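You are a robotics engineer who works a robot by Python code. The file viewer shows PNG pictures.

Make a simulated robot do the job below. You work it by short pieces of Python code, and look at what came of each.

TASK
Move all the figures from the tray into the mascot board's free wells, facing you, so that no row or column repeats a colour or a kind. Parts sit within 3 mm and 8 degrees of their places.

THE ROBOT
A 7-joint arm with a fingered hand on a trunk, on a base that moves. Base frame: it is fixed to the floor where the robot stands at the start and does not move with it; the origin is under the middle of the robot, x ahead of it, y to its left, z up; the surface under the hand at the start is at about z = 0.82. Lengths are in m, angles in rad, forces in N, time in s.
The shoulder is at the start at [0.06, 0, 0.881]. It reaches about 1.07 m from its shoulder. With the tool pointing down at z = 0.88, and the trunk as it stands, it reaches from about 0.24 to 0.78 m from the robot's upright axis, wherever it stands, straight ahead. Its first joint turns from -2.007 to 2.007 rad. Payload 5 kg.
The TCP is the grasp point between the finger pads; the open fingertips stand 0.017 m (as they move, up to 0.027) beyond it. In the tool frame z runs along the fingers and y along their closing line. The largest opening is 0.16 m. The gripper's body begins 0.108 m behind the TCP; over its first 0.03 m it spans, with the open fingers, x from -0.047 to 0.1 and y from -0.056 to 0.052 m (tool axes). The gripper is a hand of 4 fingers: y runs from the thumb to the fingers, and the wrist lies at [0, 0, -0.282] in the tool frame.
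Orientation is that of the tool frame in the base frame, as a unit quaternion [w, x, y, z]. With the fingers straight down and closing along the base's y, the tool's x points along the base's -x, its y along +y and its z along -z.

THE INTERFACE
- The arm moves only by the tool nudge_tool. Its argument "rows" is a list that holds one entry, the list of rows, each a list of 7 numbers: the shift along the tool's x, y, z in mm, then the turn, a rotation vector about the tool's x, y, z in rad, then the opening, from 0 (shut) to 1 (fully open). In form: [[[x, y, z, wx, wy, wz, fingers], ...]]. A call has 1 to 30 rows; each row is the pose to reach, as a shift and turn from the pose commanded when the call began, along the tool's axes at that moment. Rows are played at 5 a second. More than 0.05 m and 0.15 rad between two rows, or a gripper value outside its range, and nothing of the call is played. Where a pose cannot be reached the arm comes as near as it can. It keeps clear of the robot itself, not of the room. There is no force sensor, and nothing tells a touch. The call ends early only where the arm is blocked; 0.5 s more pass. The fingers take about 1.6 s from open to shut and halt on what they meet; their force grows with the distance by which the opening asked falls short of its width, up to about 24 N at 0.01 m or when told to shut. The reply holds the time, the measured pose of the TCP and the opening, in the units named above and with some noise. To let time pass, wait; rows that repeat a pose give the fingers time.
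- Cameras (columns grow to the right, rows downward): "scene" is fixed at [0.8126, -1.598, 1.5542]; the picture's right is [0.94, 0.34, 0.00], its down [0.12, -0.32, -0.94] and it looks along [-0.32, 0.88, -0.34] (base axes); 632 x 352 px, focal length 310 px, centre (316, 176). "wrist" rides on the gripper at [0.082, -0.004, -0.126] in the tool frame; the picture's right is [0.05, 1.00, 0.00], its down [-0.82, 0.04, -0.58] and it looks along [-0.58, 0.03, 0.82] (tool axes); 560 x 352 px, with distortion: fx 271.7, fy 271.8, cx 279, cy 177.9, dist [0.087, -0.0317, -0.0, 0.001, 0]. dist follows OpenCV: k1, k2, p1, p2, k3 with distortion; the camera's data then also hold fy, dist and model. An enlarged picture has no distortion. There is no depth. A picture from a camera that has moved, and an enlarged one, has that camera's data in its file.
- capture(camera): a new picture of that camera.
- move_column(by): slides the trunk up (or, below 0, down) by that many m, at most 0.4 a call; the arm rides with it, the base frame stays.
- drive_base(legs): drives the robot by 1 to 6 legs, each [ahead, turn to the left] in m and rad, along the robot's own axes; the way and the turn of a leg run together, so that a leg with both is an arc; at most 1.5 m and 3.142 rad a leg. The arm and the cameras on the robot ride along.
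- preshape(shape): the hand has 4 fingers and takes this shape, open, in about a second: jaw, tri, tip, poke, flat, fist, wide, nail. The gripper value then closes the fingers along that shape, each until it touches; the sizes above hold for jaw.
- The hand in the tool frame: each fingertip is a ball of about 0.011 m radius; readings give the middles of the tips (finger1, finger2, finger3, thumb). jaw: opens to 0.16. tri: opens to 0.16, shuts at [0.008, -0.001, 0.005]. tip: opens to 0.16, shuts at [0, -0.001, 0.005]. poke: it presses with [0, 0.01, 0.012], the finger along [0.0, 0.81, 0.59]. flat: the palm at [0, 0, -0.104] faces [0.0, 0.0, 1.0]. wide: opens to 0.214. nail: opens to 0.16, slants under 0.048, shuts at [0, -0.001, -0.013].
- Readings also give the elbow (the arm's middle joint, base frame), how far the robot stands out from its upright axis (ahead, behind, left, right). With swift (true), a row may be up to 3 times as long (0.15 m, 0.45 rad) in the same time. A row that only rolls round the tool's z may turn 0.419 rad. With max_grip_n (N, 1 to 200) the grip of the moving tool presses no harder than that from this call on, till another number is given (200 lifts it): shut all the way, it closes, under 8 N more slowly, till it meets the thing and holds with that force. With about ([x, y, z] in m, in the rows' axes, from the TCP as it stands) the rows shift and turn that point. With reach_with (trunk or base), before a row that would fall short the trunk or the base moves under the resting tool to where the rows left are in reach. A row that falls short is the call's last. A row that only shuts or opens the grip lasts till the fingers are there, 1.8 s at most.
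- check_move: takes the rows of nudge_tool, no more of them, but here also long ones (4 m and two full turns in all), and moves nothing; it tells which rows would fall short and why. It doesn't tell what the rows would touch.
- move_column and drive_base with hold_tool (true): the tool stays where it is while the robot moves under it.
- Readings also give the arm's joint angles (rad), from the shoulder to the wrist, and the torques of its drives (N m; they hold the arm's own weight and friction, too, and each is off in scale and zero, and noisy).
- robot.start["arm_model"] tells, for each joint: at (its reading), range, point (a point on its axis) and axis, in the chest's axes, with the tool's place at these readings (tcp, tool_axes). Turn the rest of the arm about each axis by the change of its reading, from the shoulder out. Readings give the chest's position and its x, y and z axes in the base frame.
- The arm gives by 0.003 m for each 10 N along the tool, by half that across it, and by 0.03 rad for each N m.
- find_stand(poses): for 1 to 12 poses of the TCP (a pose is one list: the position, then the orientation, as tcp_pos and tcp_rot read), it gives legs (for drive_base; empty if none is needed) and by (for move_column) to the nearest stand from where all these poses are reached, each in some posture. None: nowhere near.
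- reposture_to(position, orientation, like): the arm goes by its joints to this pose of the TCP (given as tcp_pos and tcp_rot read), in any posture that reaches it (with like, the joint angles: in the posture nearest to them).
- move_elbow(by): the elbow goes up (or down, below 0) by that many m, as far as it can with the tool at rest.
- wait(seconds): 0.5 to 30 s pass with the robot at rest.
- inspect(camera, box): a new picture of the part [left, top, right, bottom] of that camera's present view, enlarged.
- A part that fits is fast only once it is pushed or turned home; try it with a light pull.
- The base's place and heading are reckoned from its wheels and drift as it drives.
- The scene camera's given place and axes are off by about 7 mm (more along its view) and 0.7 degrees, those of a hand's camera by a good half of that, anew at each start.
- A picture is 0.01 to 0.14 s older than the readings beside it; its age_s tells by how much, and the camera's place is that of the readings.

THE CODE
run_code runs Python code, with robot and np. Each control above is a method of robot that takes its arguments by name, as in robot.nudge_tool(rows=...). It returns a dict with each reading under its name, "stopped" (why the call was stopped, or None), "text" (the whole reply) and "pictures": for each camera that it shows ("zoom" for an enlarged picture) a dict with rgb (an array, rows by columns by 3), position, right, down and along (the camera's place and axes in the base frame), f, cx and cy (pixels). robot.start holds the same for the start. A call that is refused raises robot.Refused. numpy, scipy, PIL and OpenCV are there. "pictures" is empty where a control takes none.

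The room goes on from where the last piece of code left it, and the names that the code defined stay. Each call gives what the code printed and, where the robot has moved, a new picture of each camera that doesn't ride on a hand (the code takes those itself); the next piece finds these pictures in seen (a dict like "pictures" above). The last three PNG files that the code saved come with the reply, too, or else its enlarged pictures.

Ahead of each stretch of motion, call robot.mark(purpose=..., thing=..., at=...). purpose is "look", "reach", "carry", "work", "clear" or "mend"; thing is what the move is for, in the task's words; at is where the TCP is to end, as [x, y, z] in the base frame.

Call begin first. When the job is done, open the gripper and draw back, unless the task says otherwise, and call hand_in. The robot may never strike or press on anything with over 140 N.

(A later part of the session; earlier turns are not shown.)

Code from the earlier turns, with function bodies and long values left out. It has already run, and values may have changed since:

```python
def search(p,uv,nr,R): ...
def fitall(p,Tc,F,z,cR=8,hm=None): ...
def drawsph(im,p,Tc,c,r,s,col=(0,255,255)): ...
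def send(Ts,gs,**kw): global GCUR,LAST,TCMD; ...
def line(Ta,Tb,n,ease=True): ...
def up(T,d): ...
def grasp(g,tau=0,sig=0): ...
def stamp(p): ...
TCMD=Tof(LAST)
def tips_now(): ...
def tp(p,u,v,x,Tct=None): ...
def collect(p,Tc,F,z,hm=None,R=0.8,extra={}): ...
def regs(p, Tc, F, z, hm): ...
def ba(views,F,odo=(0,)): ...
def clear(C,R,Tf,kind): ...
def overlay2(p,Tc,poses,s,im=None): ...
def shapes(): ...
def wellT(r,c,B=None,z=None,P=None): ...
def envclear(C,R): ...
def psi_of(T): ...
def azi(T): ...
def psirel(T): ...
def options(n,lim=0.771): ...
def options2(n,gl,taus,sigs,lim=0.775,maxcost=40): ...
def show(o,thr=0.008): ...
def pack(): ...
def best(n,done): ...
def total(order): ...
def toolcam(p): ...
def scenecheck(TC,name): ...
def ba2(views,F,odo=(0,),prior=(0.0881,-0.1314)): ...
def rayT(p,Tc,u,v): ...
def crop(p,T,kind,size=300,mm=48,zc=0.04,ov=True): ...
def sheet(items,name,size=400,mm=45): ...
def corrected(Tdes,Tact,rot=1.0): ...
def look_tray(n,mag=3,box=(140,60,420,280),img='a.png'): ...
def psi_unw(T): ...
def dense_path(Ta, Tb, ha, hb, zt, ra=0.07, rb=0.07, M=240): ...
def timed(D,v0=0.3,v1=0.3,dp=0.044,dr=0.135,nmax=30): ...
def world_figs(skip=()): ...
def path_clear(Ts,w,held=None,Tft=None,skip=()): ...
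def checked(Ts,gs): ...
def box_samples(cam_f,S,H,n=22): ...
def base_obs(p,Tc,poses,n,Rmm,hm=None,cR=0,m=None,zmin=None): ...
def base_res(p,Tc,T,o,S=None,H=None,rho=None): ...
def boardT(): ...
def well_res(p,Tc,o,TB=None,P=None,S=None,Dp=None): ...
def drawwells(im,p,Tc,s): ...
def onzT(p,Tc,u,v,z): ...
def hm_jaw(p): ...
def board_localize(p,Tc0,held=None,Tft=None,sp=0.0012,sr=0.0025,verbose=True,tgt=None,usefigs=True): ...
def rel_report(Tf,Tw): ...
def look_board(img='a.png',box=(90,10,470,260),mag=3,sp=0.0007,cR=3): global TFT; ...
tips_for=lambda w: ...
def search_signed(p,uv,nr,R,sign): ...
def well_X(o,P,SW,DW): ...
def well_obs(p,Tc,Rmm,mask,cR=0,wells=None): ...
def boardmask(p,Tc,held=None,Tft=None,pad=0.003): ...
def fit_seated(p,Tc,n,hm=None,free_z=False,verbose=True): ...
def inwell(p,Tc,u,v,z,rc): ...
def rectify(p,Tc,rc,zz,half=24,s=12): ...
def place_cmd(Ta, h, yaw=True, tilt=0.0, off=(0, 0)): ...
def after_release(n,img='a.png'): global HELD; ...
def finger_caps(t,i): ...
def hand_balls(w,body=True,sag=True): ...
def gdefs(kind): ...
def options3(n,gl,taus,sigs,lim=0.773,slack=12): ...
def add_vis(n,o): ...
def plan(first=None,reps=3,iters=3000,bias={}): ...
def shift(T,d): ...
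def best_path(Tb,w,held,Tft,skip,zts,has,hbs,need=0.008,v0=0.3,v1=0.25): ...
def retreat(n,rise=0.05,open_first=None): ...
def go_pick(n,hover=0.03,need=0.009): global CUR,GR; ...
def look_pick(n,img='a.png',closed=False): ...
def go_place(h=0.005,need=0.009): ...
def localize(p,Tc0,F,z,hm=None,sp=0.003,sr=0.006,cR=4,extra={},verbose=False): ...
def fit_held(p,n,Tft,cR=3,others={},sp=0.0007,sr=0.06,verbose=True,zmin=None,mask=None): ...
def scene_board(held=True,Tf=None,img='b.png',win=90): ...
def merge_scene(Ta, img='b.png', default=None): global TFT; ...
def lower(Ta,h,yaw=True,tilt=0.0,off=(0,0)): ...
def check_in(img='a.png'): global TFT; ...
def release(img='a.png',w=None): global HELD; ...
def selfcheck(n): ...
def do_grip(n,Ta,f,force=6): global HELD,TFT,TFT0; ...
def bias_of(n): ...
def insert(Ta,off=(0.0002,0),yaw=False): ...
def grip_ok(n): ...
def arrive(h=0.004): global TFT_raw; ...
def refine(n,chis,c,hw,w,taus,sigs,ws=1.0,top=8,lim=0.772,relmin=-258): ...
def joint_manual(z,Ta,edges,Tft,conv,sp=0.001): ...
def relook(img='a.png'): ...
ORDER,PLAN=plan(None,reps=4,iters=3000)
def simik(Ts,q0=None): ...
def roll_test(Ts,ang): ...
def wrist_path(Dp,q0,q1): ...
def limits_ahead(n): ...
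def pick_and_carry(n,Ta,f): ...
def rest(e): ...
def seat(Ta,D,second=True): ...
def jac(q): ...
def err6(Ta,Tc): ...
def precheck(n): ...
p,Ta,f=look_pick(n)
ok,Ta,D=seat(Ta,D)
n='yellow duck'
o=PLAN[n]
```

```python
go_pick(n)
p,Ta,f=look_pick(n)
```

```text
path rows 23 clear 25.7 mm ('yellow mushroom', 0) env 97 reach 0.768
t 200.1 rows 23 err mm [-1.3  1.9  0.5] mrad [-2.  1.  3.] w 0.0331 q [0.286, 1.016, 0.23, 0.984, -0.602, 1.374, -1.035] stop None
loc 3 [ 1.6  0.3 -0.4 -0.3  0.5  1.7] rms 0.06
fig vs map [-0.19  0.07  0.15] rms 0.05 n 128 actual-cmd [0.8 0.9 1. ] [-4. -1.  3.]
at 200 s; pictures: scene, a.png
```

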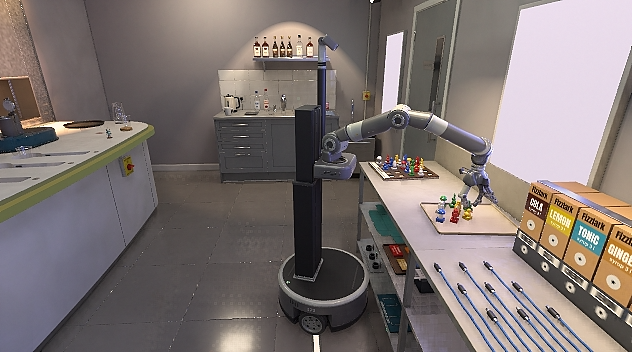

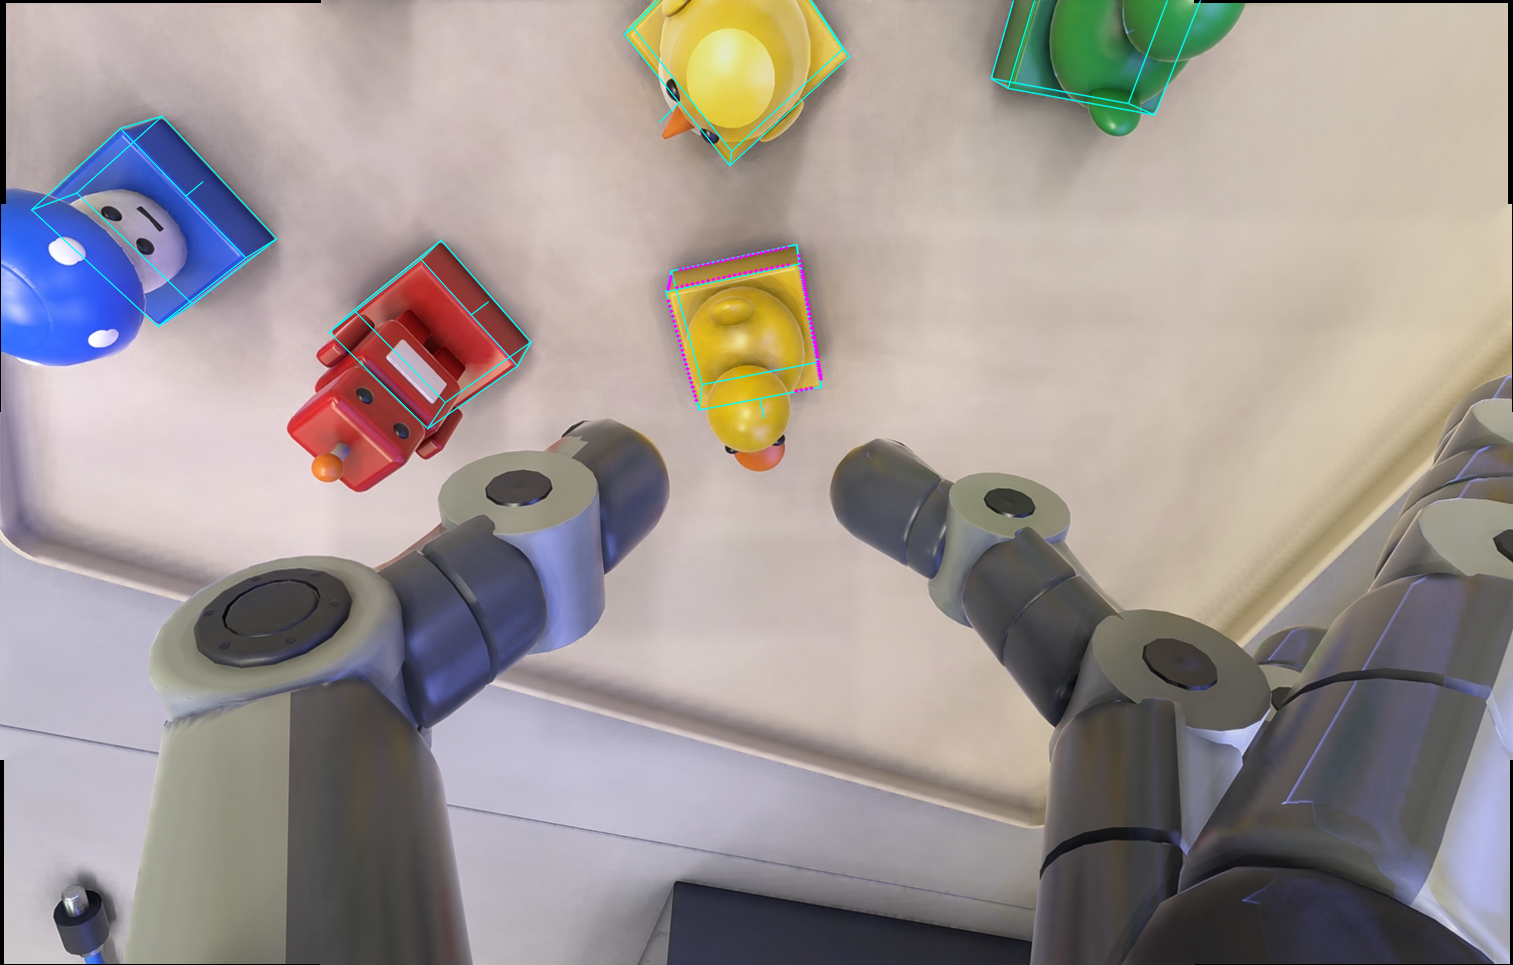

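```python
p,Ta,D=pick_and_carry(n,Ta,f)
```

```text
t 202.3 rows 5 err mm [-0.2  1.7 -0.2] mrad [-2. -0.  2.] w 0.0148 q [0.288, 1.052, 0.229, 0.998, -0.59, 1.311, -1.009] stop None
tips [[0.0296, 0.12, -0.011], [0.0, 0.0183, 0.0059], [-0.0303, 0.1205, -0.011], [0.0001, -0.0201, 0.0037]]
fig vs map [-0.23 -0.1   1.06] rms 0.07 n 110 actual-cmd [1.1 1.1 0.4] [-4. -2.  3.]
pinch point in tool [-0.01 -0.99  4.19]
held shift mm [-0.26  0.17 -0.97] turn deg [0.3 0.9 0.2] base moved [ 0.5  -0.04 -1.07] rms 0.04 n 110
grip: off [-0.3 -0.3 -1.6] turned 1.3 width 0.0148
path rows 22 clear 20.8 mm ('red robot', 0) env 97 reach 0.727
t 207.3 rows 22 err mm [-0.9  0.6  0.5] mrad [5. 4. 6.] w 0.0144 q [-0.752, 0.597, 0.049, 1.798, -0.255, 0.89, 2.014] stop None
tips [[0.0296, 0.0946, 0.0041], [-0.0002, 0.0171, 0.0061], [-0.0296, 0.0949, 0.0044], [0.0001, -0.0201, 0.0037]]
held shift mm [ 0.01 -0.11 -0.48] turn deg [ 0.6  0.2 -0.3] base moved [ 0.18 -0.6  -0.53] rms 0.03 n 108
board loc [ 1.9 -1.3 -1.2 -3.2 -1.1  0.5] pts 172 wells 11 figs 6 rms 0.04 target pts 22 res 0.06
actual-cmd [ 0.12 -0.13  1.38] [5. 9. 6.]
base vs well: xy [ 0.2  -0.28] above floor 9.7 tilt [-1.  0.] yaw 0.6 play left 0.27
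scene wells rms 0.08 n 88
scene: right/up -0.47 -0.19  along ray 0.47 (sd 0.31, n 51) used 0.75
base vs well: xy [ 0.53 -0.36] above floor 9.0 tilt [-1.  0.] yaw 0.6 play left 0.01
at 207 s; pictures: scene, c.png, a.png, b.png
```

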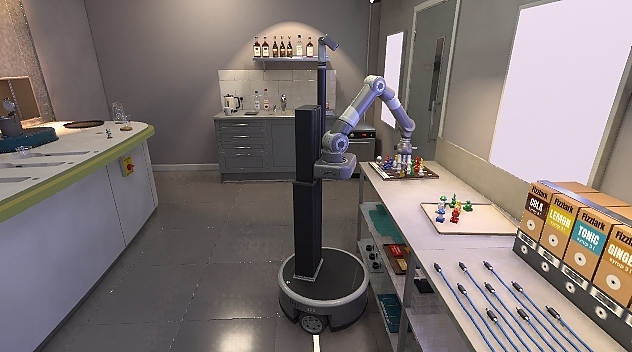

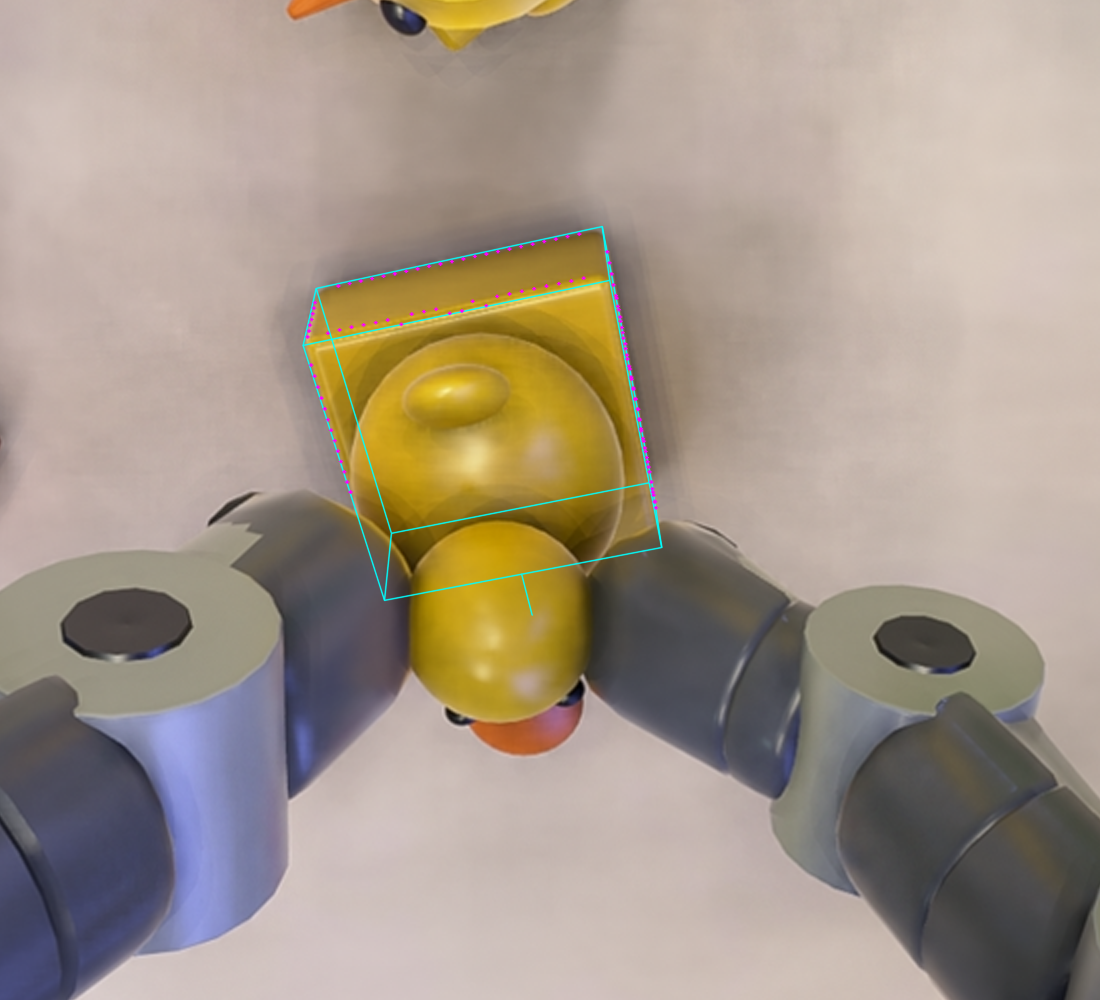

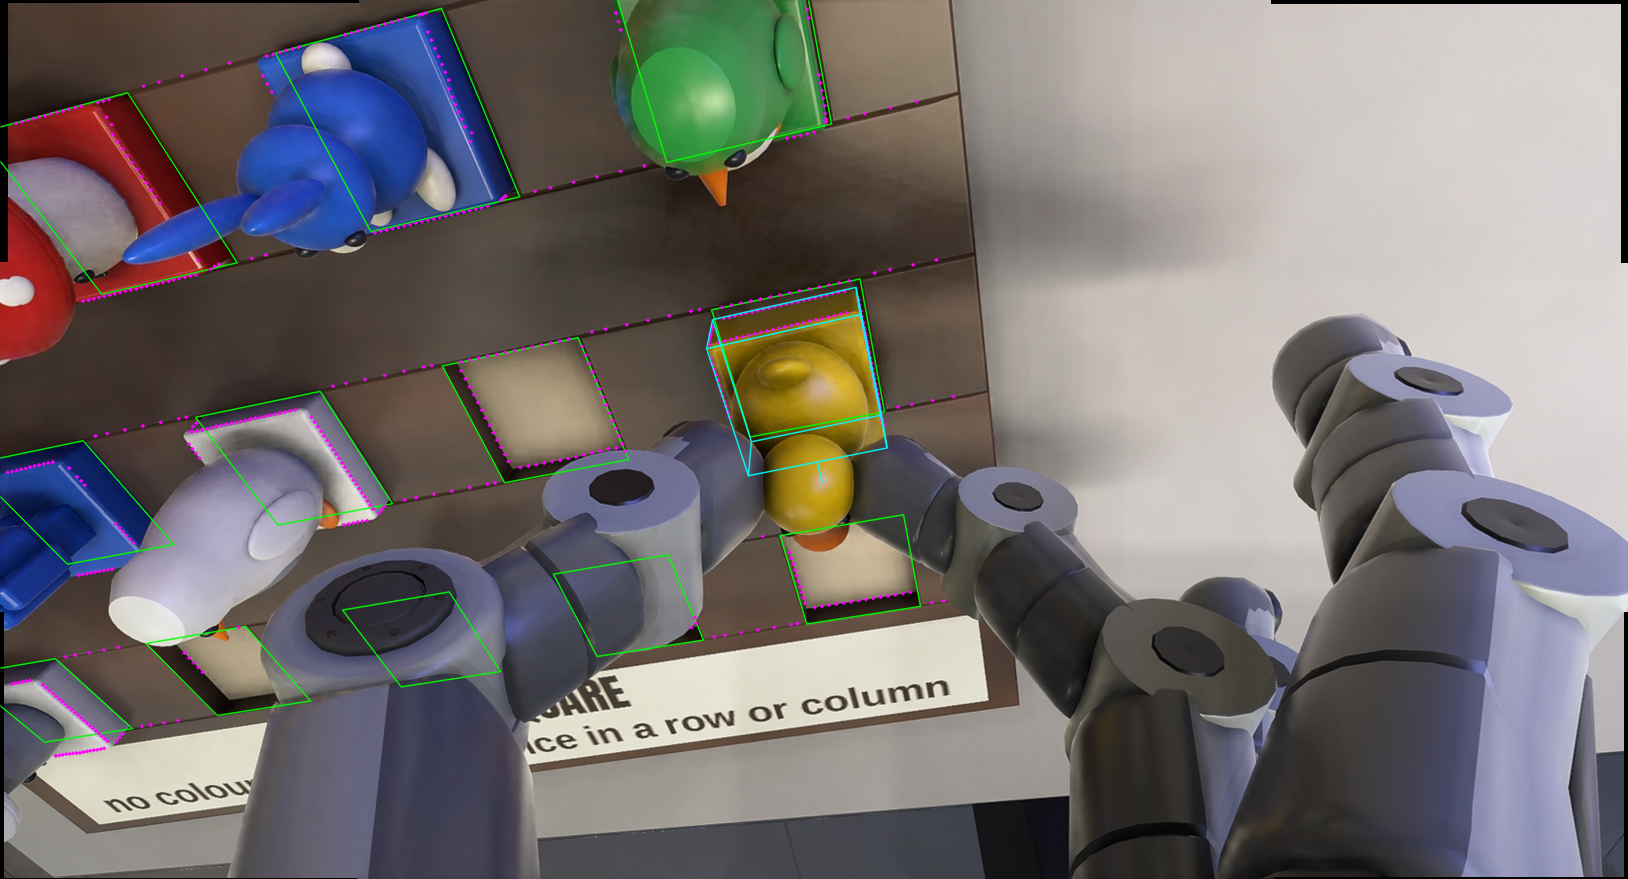

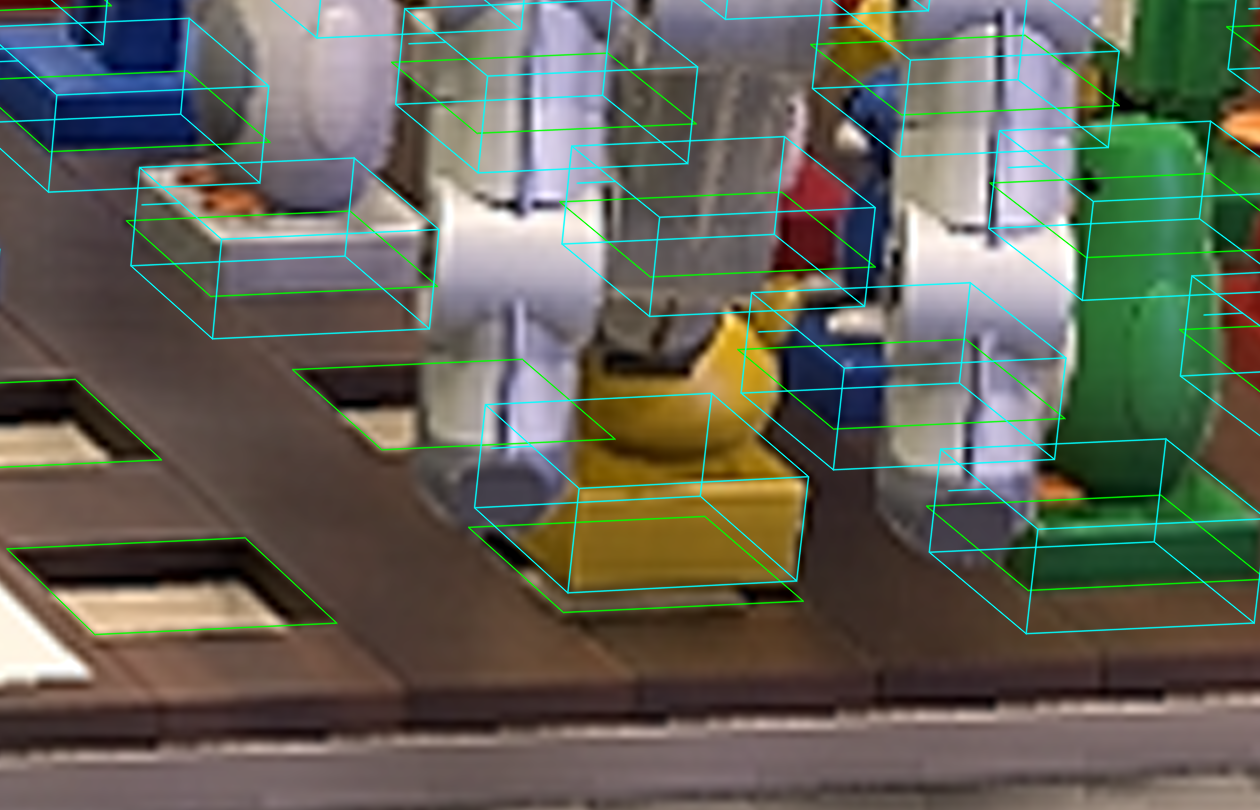

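```python
ok,Ta,D=seat(Ta,D)
```

```text
t 208.5 rows 4 err mm [-2.  -0.4  0.4] mrad [5. 4. 6.] w 0.0144 q [-0.754, 0.611, 0.049, 1.803, -0.248, 0.867, 2.019] stop None
board loc [ 1.7 -0.5 -1.5 -0.5 -1.8 -1.5] pts 161 wells 11 figs 6 rms 0.04 
if it has not moved in the pinch: base vs well: xy [ 0.88 -0.15] above floor 0.8 tilt [-1.   0.2] yaw 0.6 play left -0.35
held shift mm [ 0.16  0.17 -0.04] turn deg [0.7 0.7 0.6] base moved [ 0.72 -0.35 -0.14] rms 0.05 n 58
base vs well: xy [ 0.09 -0.29] above floor 0.9 tilt [-1.5  1. ] yaw 0.0 play left 0.44
seated tilt 1.9
at 208 s; pictures: scene, a.png
```

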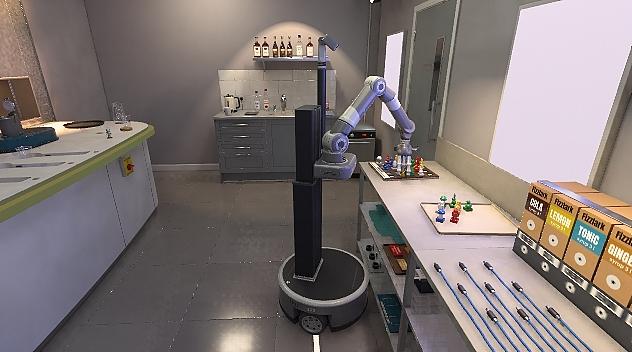

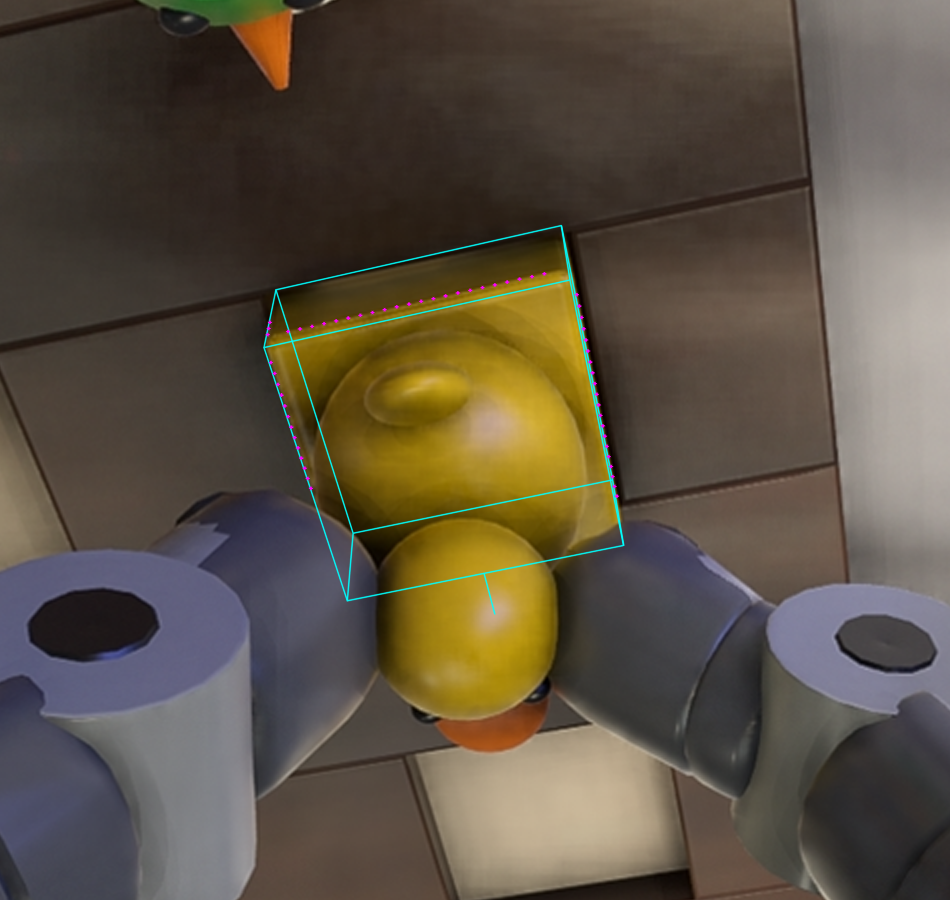

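```python
p=release('c.png')
def info(n):
    o=PLAN[n];print(n,o['g'],o['tau'],o['sig'],'rel %.0f %.0f yaw %.2f %.2f now %.2f reach %.3f %.3f'%(o['pa'],o['pb'],o['ya'],o['yb'],psi_unw(TCMD),o['dA'],o['dB']))
    return limits_ahead(n) and precheck(n)
n='blue mushroom'
print(info(n))
```

```text
t 210.6 rows 4 err mm [-0.6 -1.4  1.8] mrad [7. 4. 6.] w 0.03 q [-0.756, 0.541, 0.044, 1.792, -0.269, 0.963, 1.986] stop None
board loc [ 0.9 -1.  -2.6 -0.4 -1.9  0.3] pts 203 wells 12 figs 6 rms 0.05 
yellow duck in well: xy [-0.42  0.5 ] z 1.23 yaw 0.8 n 76 rms 0.04
yellow duck in well: xy [0.13 0.28] z 0.00 yaw 0.9 n 76 rms 0.05
blue mushroom (210, (0, 0, 46), 17.1, 45, 0) 0 0 rel -155 -77 yaw -2.92 -0.55 now -2.92 reach 0.605 0.740
joints ahead: q5 -0.78..-0.13 q6 0.96..1.56 q7 -0.55..1.99
whole way in reach: True
True
at 211 s; pictures: scene, c.png
```

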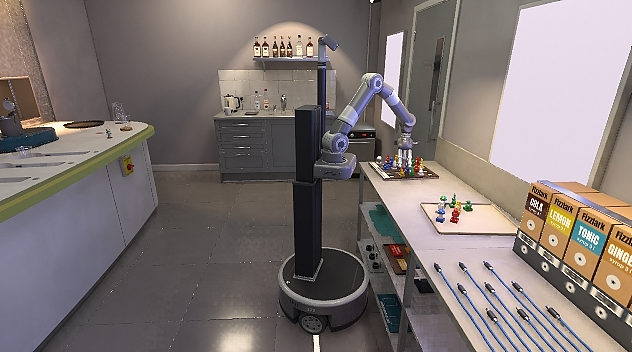

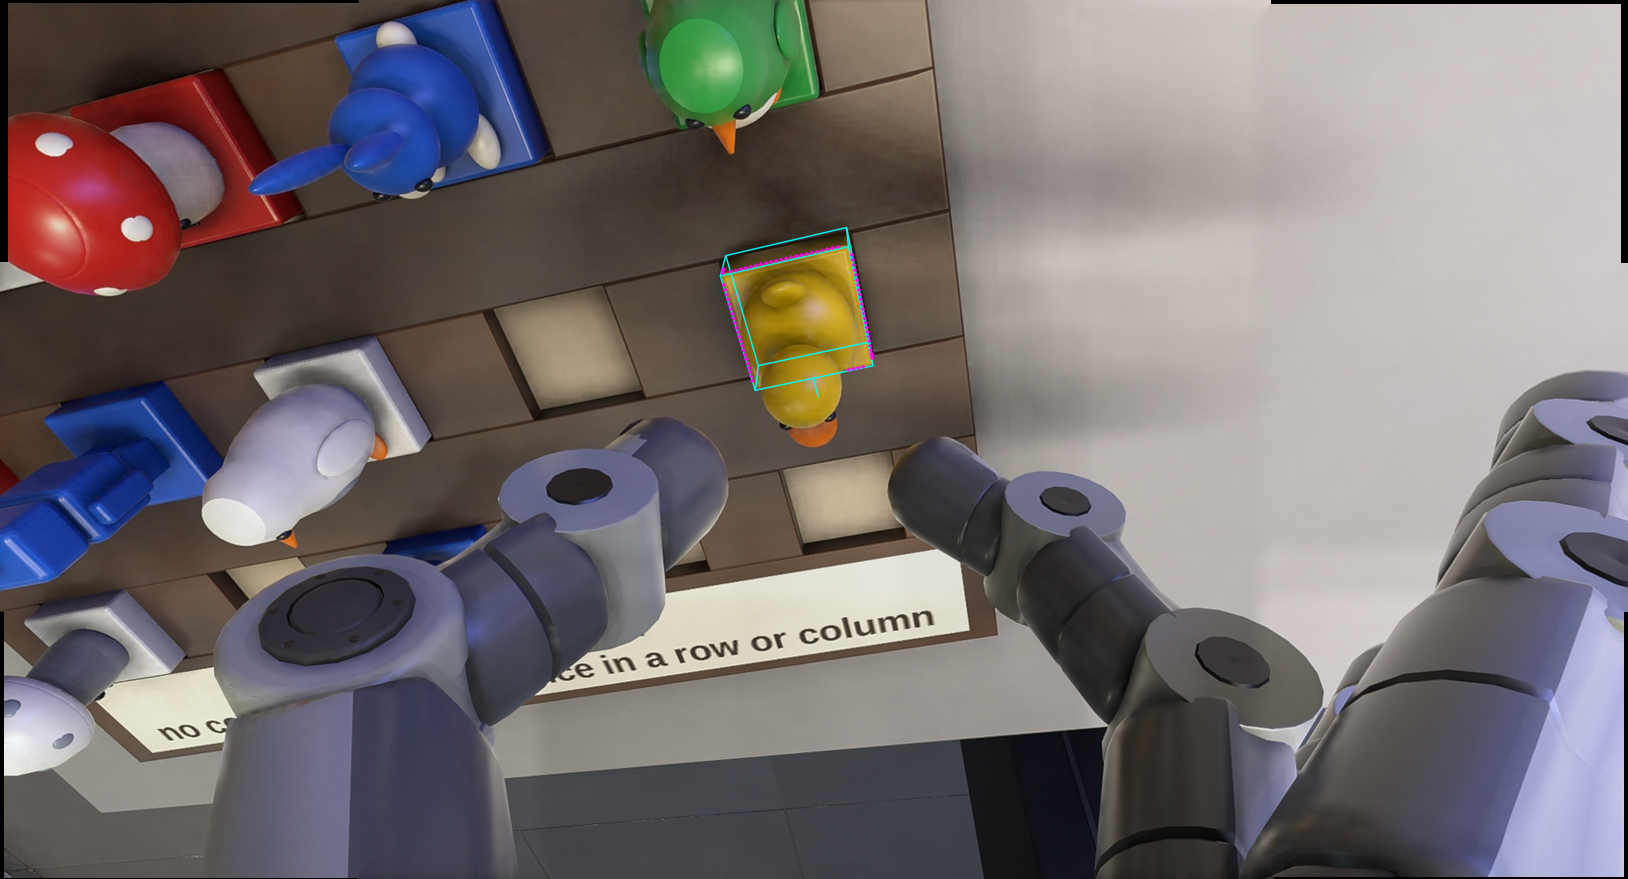

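```python
go_pick(n)
p,Ta,f=look_pick(n)
```

```text
path rows 19 clear 33.3 mm ('yellow duck', 0) env 214 reach 0.610
t 214.9 rows 19 err mm [0.5 1.4 0.4] mrad [-0.  4. -2.] w 0.0441 q [0.211, 0.703, -0.145, 1.573, -0.155, 1.026, 0.777] stop None
loc 4 [ 2.  -0.2 -1.6  0.8  0.4  0. ] rms 0.08
fig vs map [ 0.03  0.07 -0.1 ] rms 0.01 n 109 actual-cmd [ 0.5 -0.2  0.3] [-1.  8. -1.]
at 215 s; pictures: scene, a.png
```

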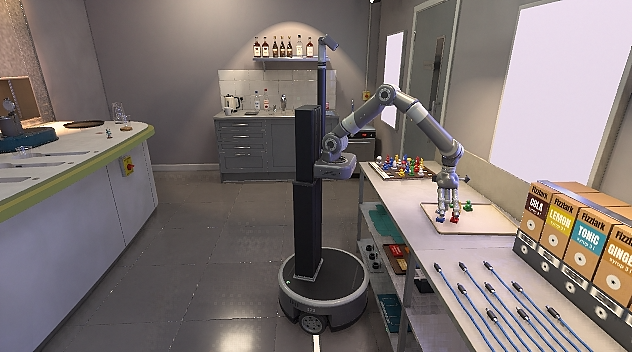

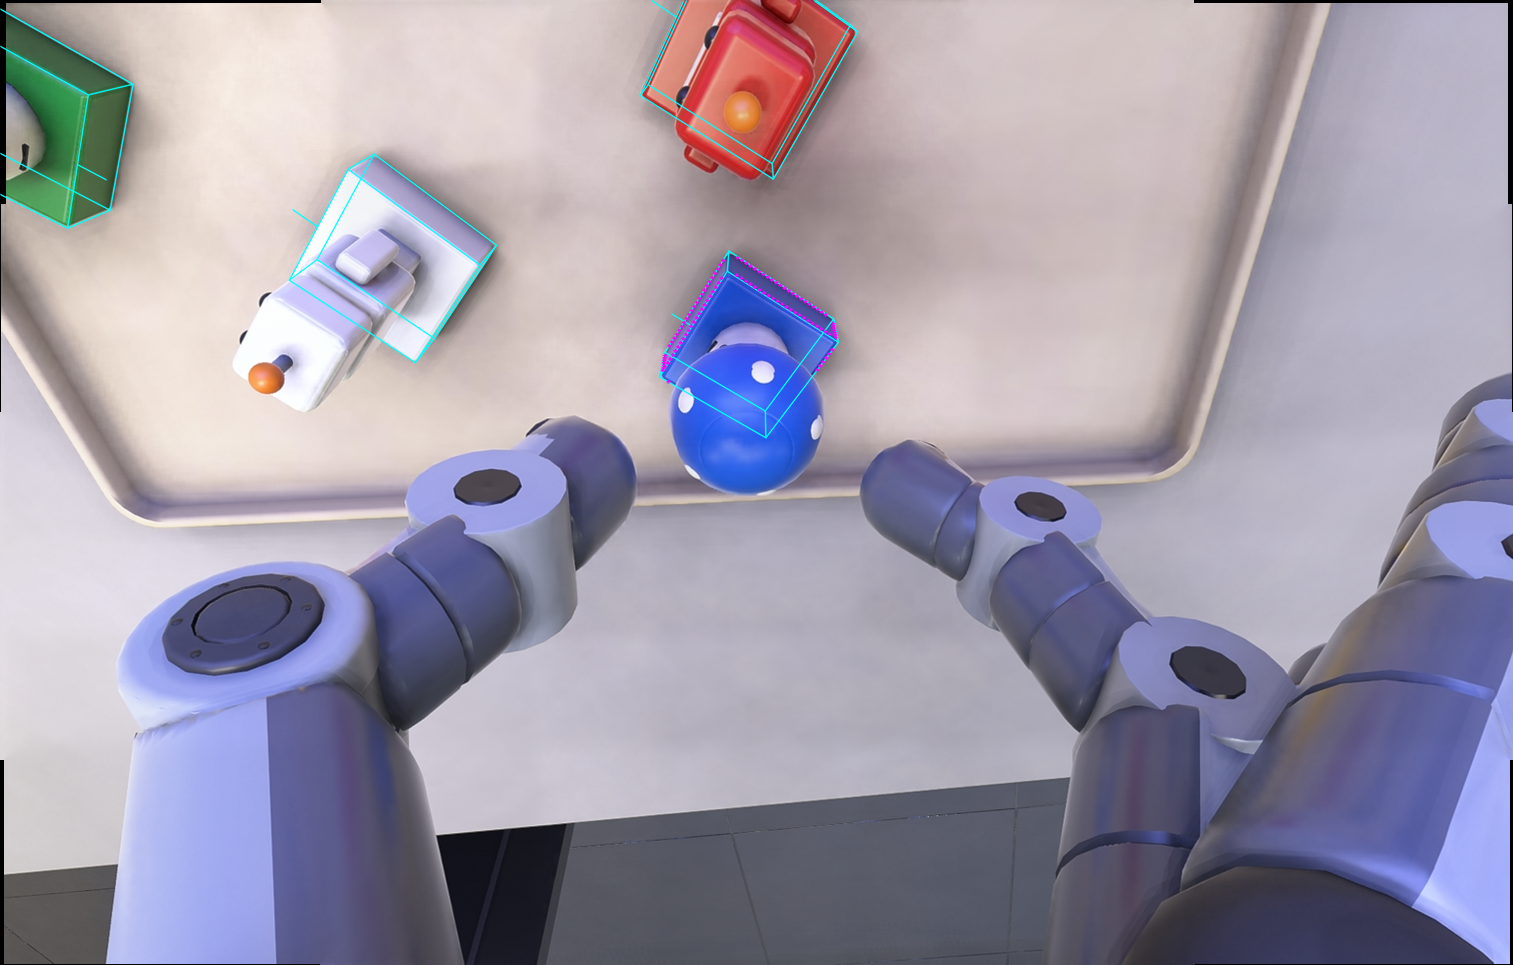

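```python
p,Ta,D=pick_and_carry(n,Ta,f)
```

```text
t 217.2 rows 5 err mm [ 0.1  0.3 -1.2] mrad [-1.  8. -1.] w 0.0316 q [0.215, 0.747, -0.14, 1.583, -0.127, 0.96, 0.791] stop None
tips [[0.0299, 0.1145, -0.0068], [0.0004, 0.0251, 0.0064], [-0.0305, 0.1148, -0.0058], [0.0005, -0.0285, 0.0042]]
fig vs map [-0.   -0.3   0.08] rms 0.01 n 110 actual-cmd [-0.6 -0.6 -1.2] [ 0.  9. -3.]
pinch point in tool [ 1.1  -0.32  3.28]
held shift mm [-0.18 -0.31 -0.07] turn deg [-0.5  0.3 -0.1] base moved [ 0.07  0.04 -0.08] rms 0.02 n 111
grip: off [ 0.9 -0.1 -1.6] turned 0.9 width 0.0316
path rows 24 clear 17.8 mm ('white rabbit', 23) env 58 reach 0.746
t 222.5 rows 24 err mm [-1.3  0.3 -0.9] mrad [1. 1. 0.] w 0.0315 q [-0.543, 1.114, 0.363, 0.859, -0.773, 1.454, -0.496] stop None
tips [[0.03, 0.0953, 0.0054], [0.0004, 0.0251, 0.0064], [-0.0301, 0.095, 0.0037], [0.0005, -0.0285, 0.0042]]
held shift mm [-0.08 -0.03  0.02] turn deg [-0.4  0.  -0.2] base moved [-0.06  0.3   0.01] rms 0.02 n 110
board loc [ 1.7  0.5 -1.2 -3.9 -1.6  1. ] pts 115 wells 6 figs 3 rms 0.06 target pts 27 res 0.11
actual-cmd [-0.14  0.83  0.7 ] [-5. -2. -1.]
base vs well: xy [-0.23 -0.08] above floor 8.4 tilt [0.1 0.3] yaw 0.2 play left 0.45
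scene wells rms 0.08 n 86
scene: right/up 0.09 0.81  along ray -0.98 (sd 0.38, n 79) used -0.56
base vs well: xy [-0.1 -0.3] above floor 8.9 tilt [0.1 0.3] yaw 0.2 play left 0.38
at 223 s; pictures: scene, c.png, a.png, b.png
```

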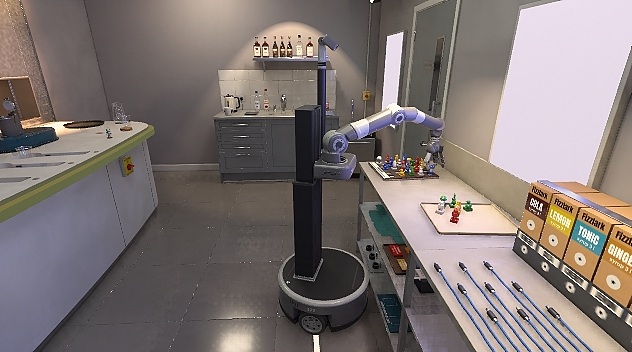

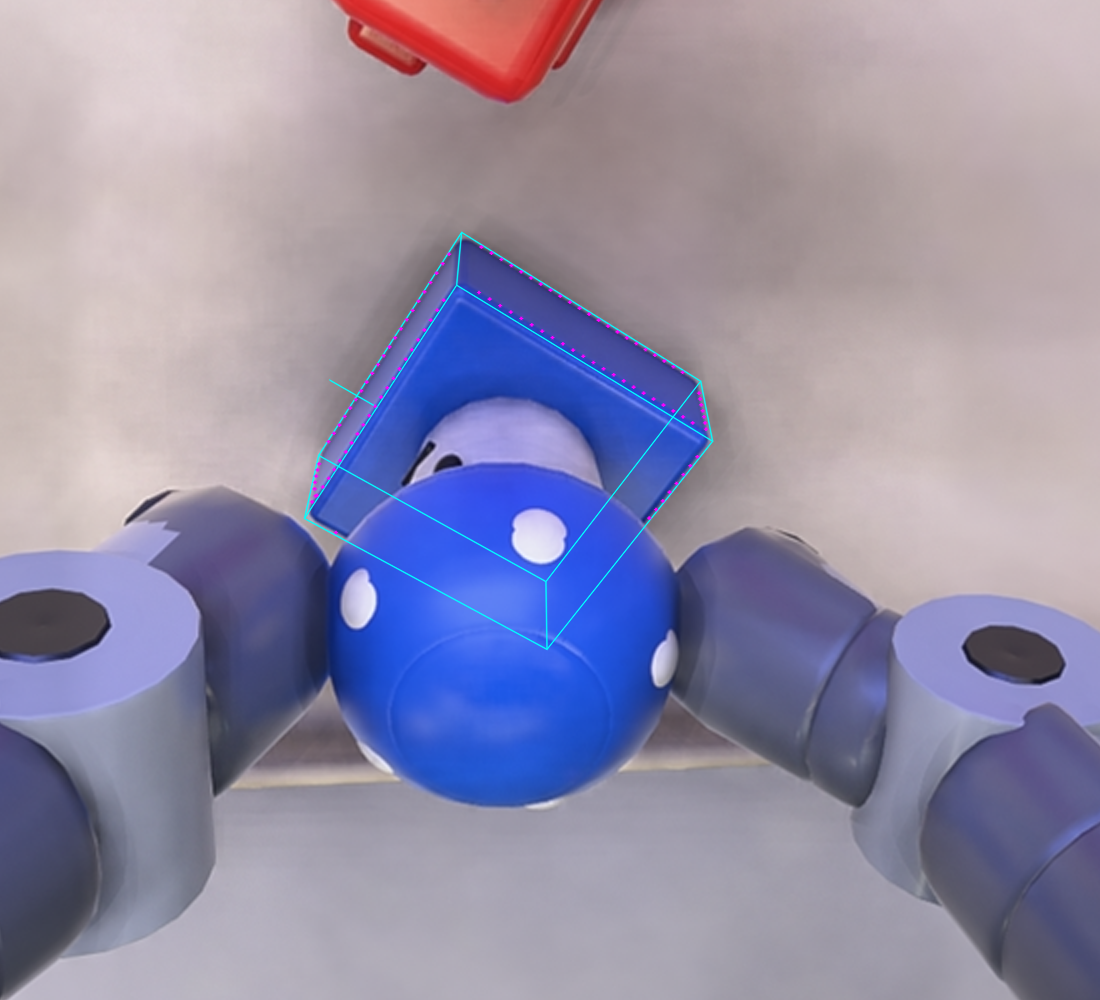

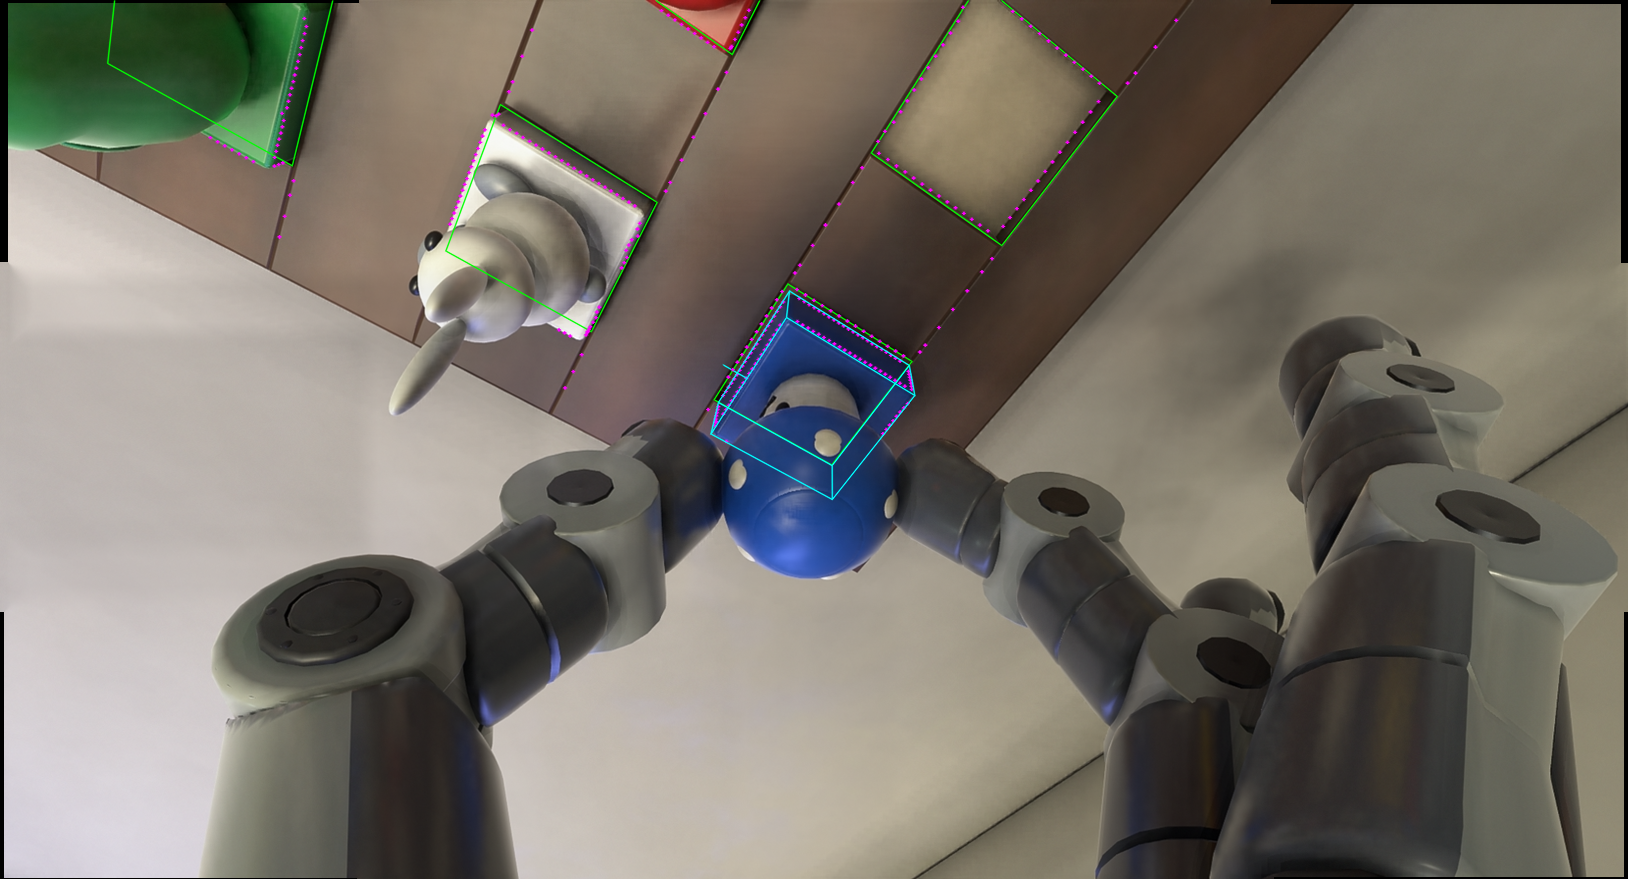

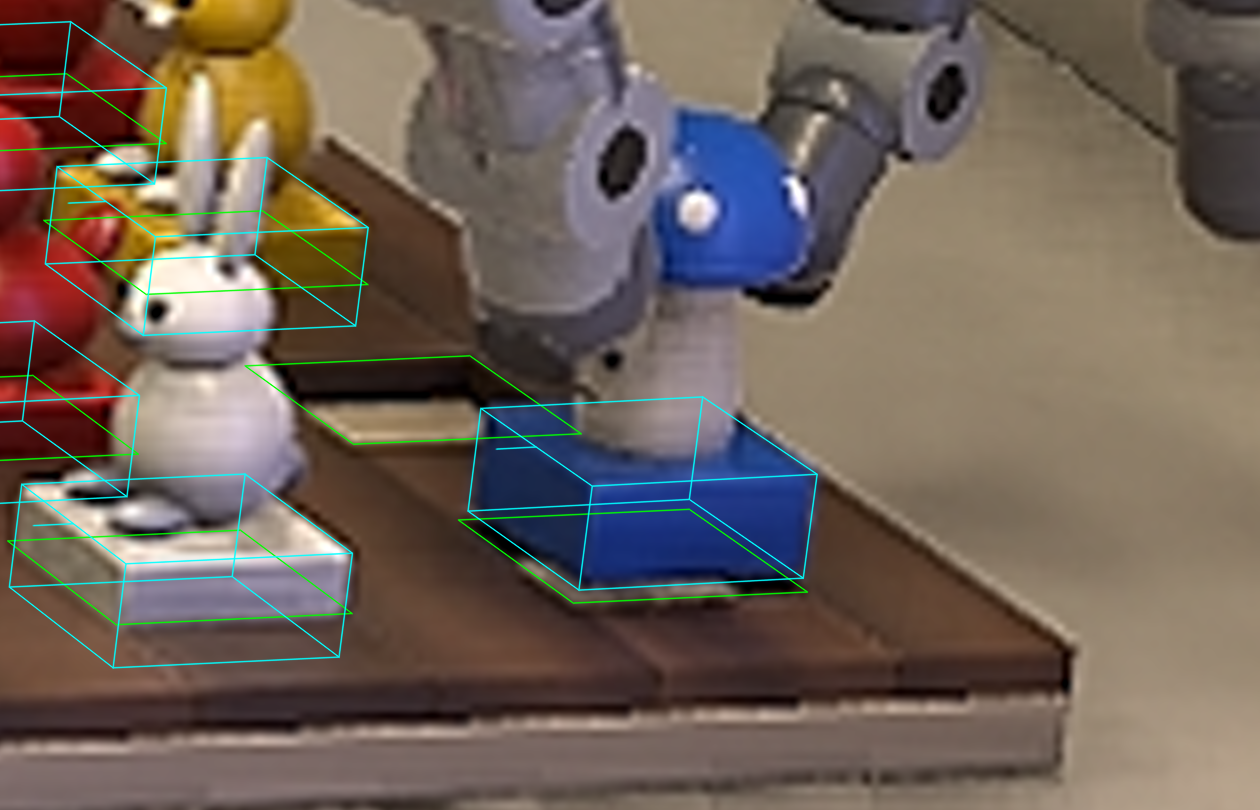

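```python
ok,Ta,D=seat(Ta,D)
```

```text
t 223.8 rows 4 err mm [-1.6 -0.4  1.4] mrad [1. 1. 0.] w 0.0315 q [-0.541, 1.121, 0.363, 0.867, -0.77, 1.438, -0.487] stop None
board loc [ 2.2  0.7 -1.1 -4.7 -0.3  2.6] pts 89 wells 6 figs 3 rms 0.07 
if it has not moved in the pinch: base vs well: xy [0.02 0.25] above floor 1.6 tilt [-0.   0.5] yaw 0.1 play left 0.44
held shift mm [-0.08 -0.07  0.13] turn deg [-0.1 -0.2 -0. ] base moved [-0.21  0.04  0.14] rms 0.02 n 59
base vs well: xy [-0.11  0.42] above floor 1.5 tilt [0.  0.7] yaw 0.2 play left 0.26
seated tilt 0.7
at 224 s; pictures: scene, a.png
```

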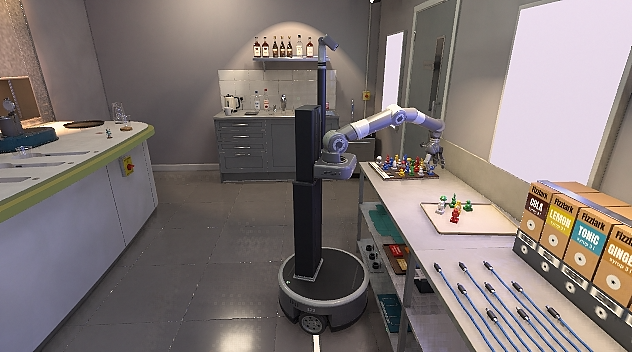

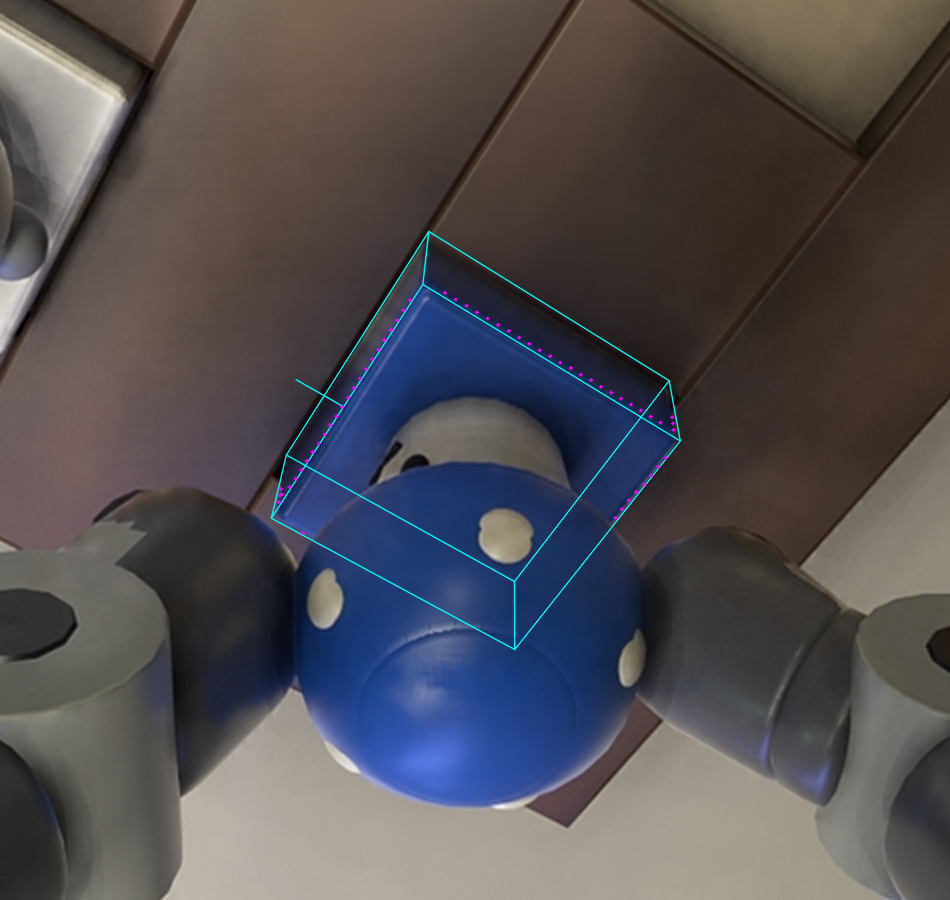

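```python
p=release('c.png')
n='yellow penguin'
print(info(n))
out=refine(n,list(range(45,136,15))+list(range(225,316,15)),(0,0,57),10.0,33,[-8,-4,0,4,8],[-4,0,4],top=14)
for m in ['white robot','green mushroom','green rabbit','red robot','green duck']:
    o=PLAN[m];print(m,o['g'],o['tau'],o['sig'],'yaw %.2f %.2f'%(o['ya'],o['yb']))
```

```text
t 225.9 rows 4 err mm [-2.3  1.  -0.2] mrad [1. 1. 0.] w 0.0436 q [-0.545, 1.073, 0.356, 0.85, -0.775, 1.51, -0.527] stop None
board loc [-0.5  0.8 -1.8 -4.6  7.   4.4] pts 89 wells 7 figs 2 rms 0.05 
blue mushroom in well: xy [0.54 0.08] z 0.19 yaw 0.5 n 57 rms 0.04
blue mushroom in well: xy [0.49 0.14] z 0.00 yaw 0.5 n 57 rms 0.04
yellow penguin (90, (0, 0, 55), 10.3, 33, 0.0) 0 0 rel -98 -213 yaw -1.72 -2.65 now -0.56 reach 0.673 0.520
joints ahead: q5 -0.78..-0.34 q6 0.83..1.56 q7 -0.54..2.04
whole way in reach: True
True
(45, (0, 0, 57)) 0 0 cost 0.0 clear 14 33 own 7 rel -143 -257 yaw -143 -196 reach 0.673 0.519
(60, (0, 0, 57)) 0 0 cost 0.0 clear 23 26 own 7 rel -128 -242 yaw -128 -181 reach 0.673 0.519
(75, (0, 0, 57)) 0 0 cost 0.0 clear 30 21 own 6 rel -113 -227 yaw -113 -166 reach 0.673 0.520
(90, (0, 0, 57)) 0 0 cost 0.0 clear 34 18 own 5 rel -98 -212 yaw -98 -151 reach 0.673 0.520
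(60, (0, 0, 57)) -4 0 cost 1.2 clear 25 26 own 7 rel -126 -244 yaw -128 -181 reach 0.661 0.511
(60, (0, 0, 57)) 4 0 cost 1.2 clear 22 26 own 7 rel -129 -240 yaw -128 -181 reach 0.685 0.529
(75, (0, 0, 57)) -4 0 cost 1.2 clear 30 21 own 6 rel -111 -229 yaw -113 -166 reach 0.665 0.506
(75, (0, 0, 57)) 4 0 cost 1.2 clear 30 21 own 6 rel -114 -226 yaw -113 -166 reach 0.681 0.533
(90, (0, 0, 57)) -4 0 cost 1.2 clear 34 18 own 5 rel -96 -213 yaw -98 -151 reach 0.671 0.503
(90, (0, 0, 57)) 4 0 cost 1.2 clear 33 18 own 5 rel -99 -211 yaw -98 -151 reach 0.676 0.537
(45, (0, 0, 57)) 4 0 cost 1.2 clear 12 33 own 7 rel -144 -255 yaw -143 -196 reach 0.689 0.524
(60, (0, 0, 57)) -8 0 cost 2.4 clear 26 25 own 7 rel -125 -246 yaw -128 -181 reach 0.649 0.502
(60, (0, 0, 57)) 8 0 cost 2.4 clear 20 26 own 7 rel -130 -238 yaw -128 -181 reach 0.698 0.539
(75, (0, 0, 57)) -8 0 cost 2.4 clear 30 20 own 6 rel -109 -231 yaw -113 -166 reach 0.658 0.493
white robot (180, (0, 0, 57.5), 7.5, 28, 2) 0 0 yaw -3.58 -1.08
green mushroom (45, (0, 0, 46), 17.1, 45, 0) 0 0 yaw -2.66 -3.43
green rabbit (60, (1.7, 0, 46.2), 9.4, 36, 0.8999999999999999) 0 0 yaw -3.41 -3.17
red robot (180, (0, 0, 57.5), 7.5, 28, 2) 0 0 yaw -3.40 -1.08
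green duck (270, (4.7, 0, 46.2), 9.7, 32, 0.0) 24 0 yaw -1.01 0.49
at 226 s; pictures: scene, c.png
```

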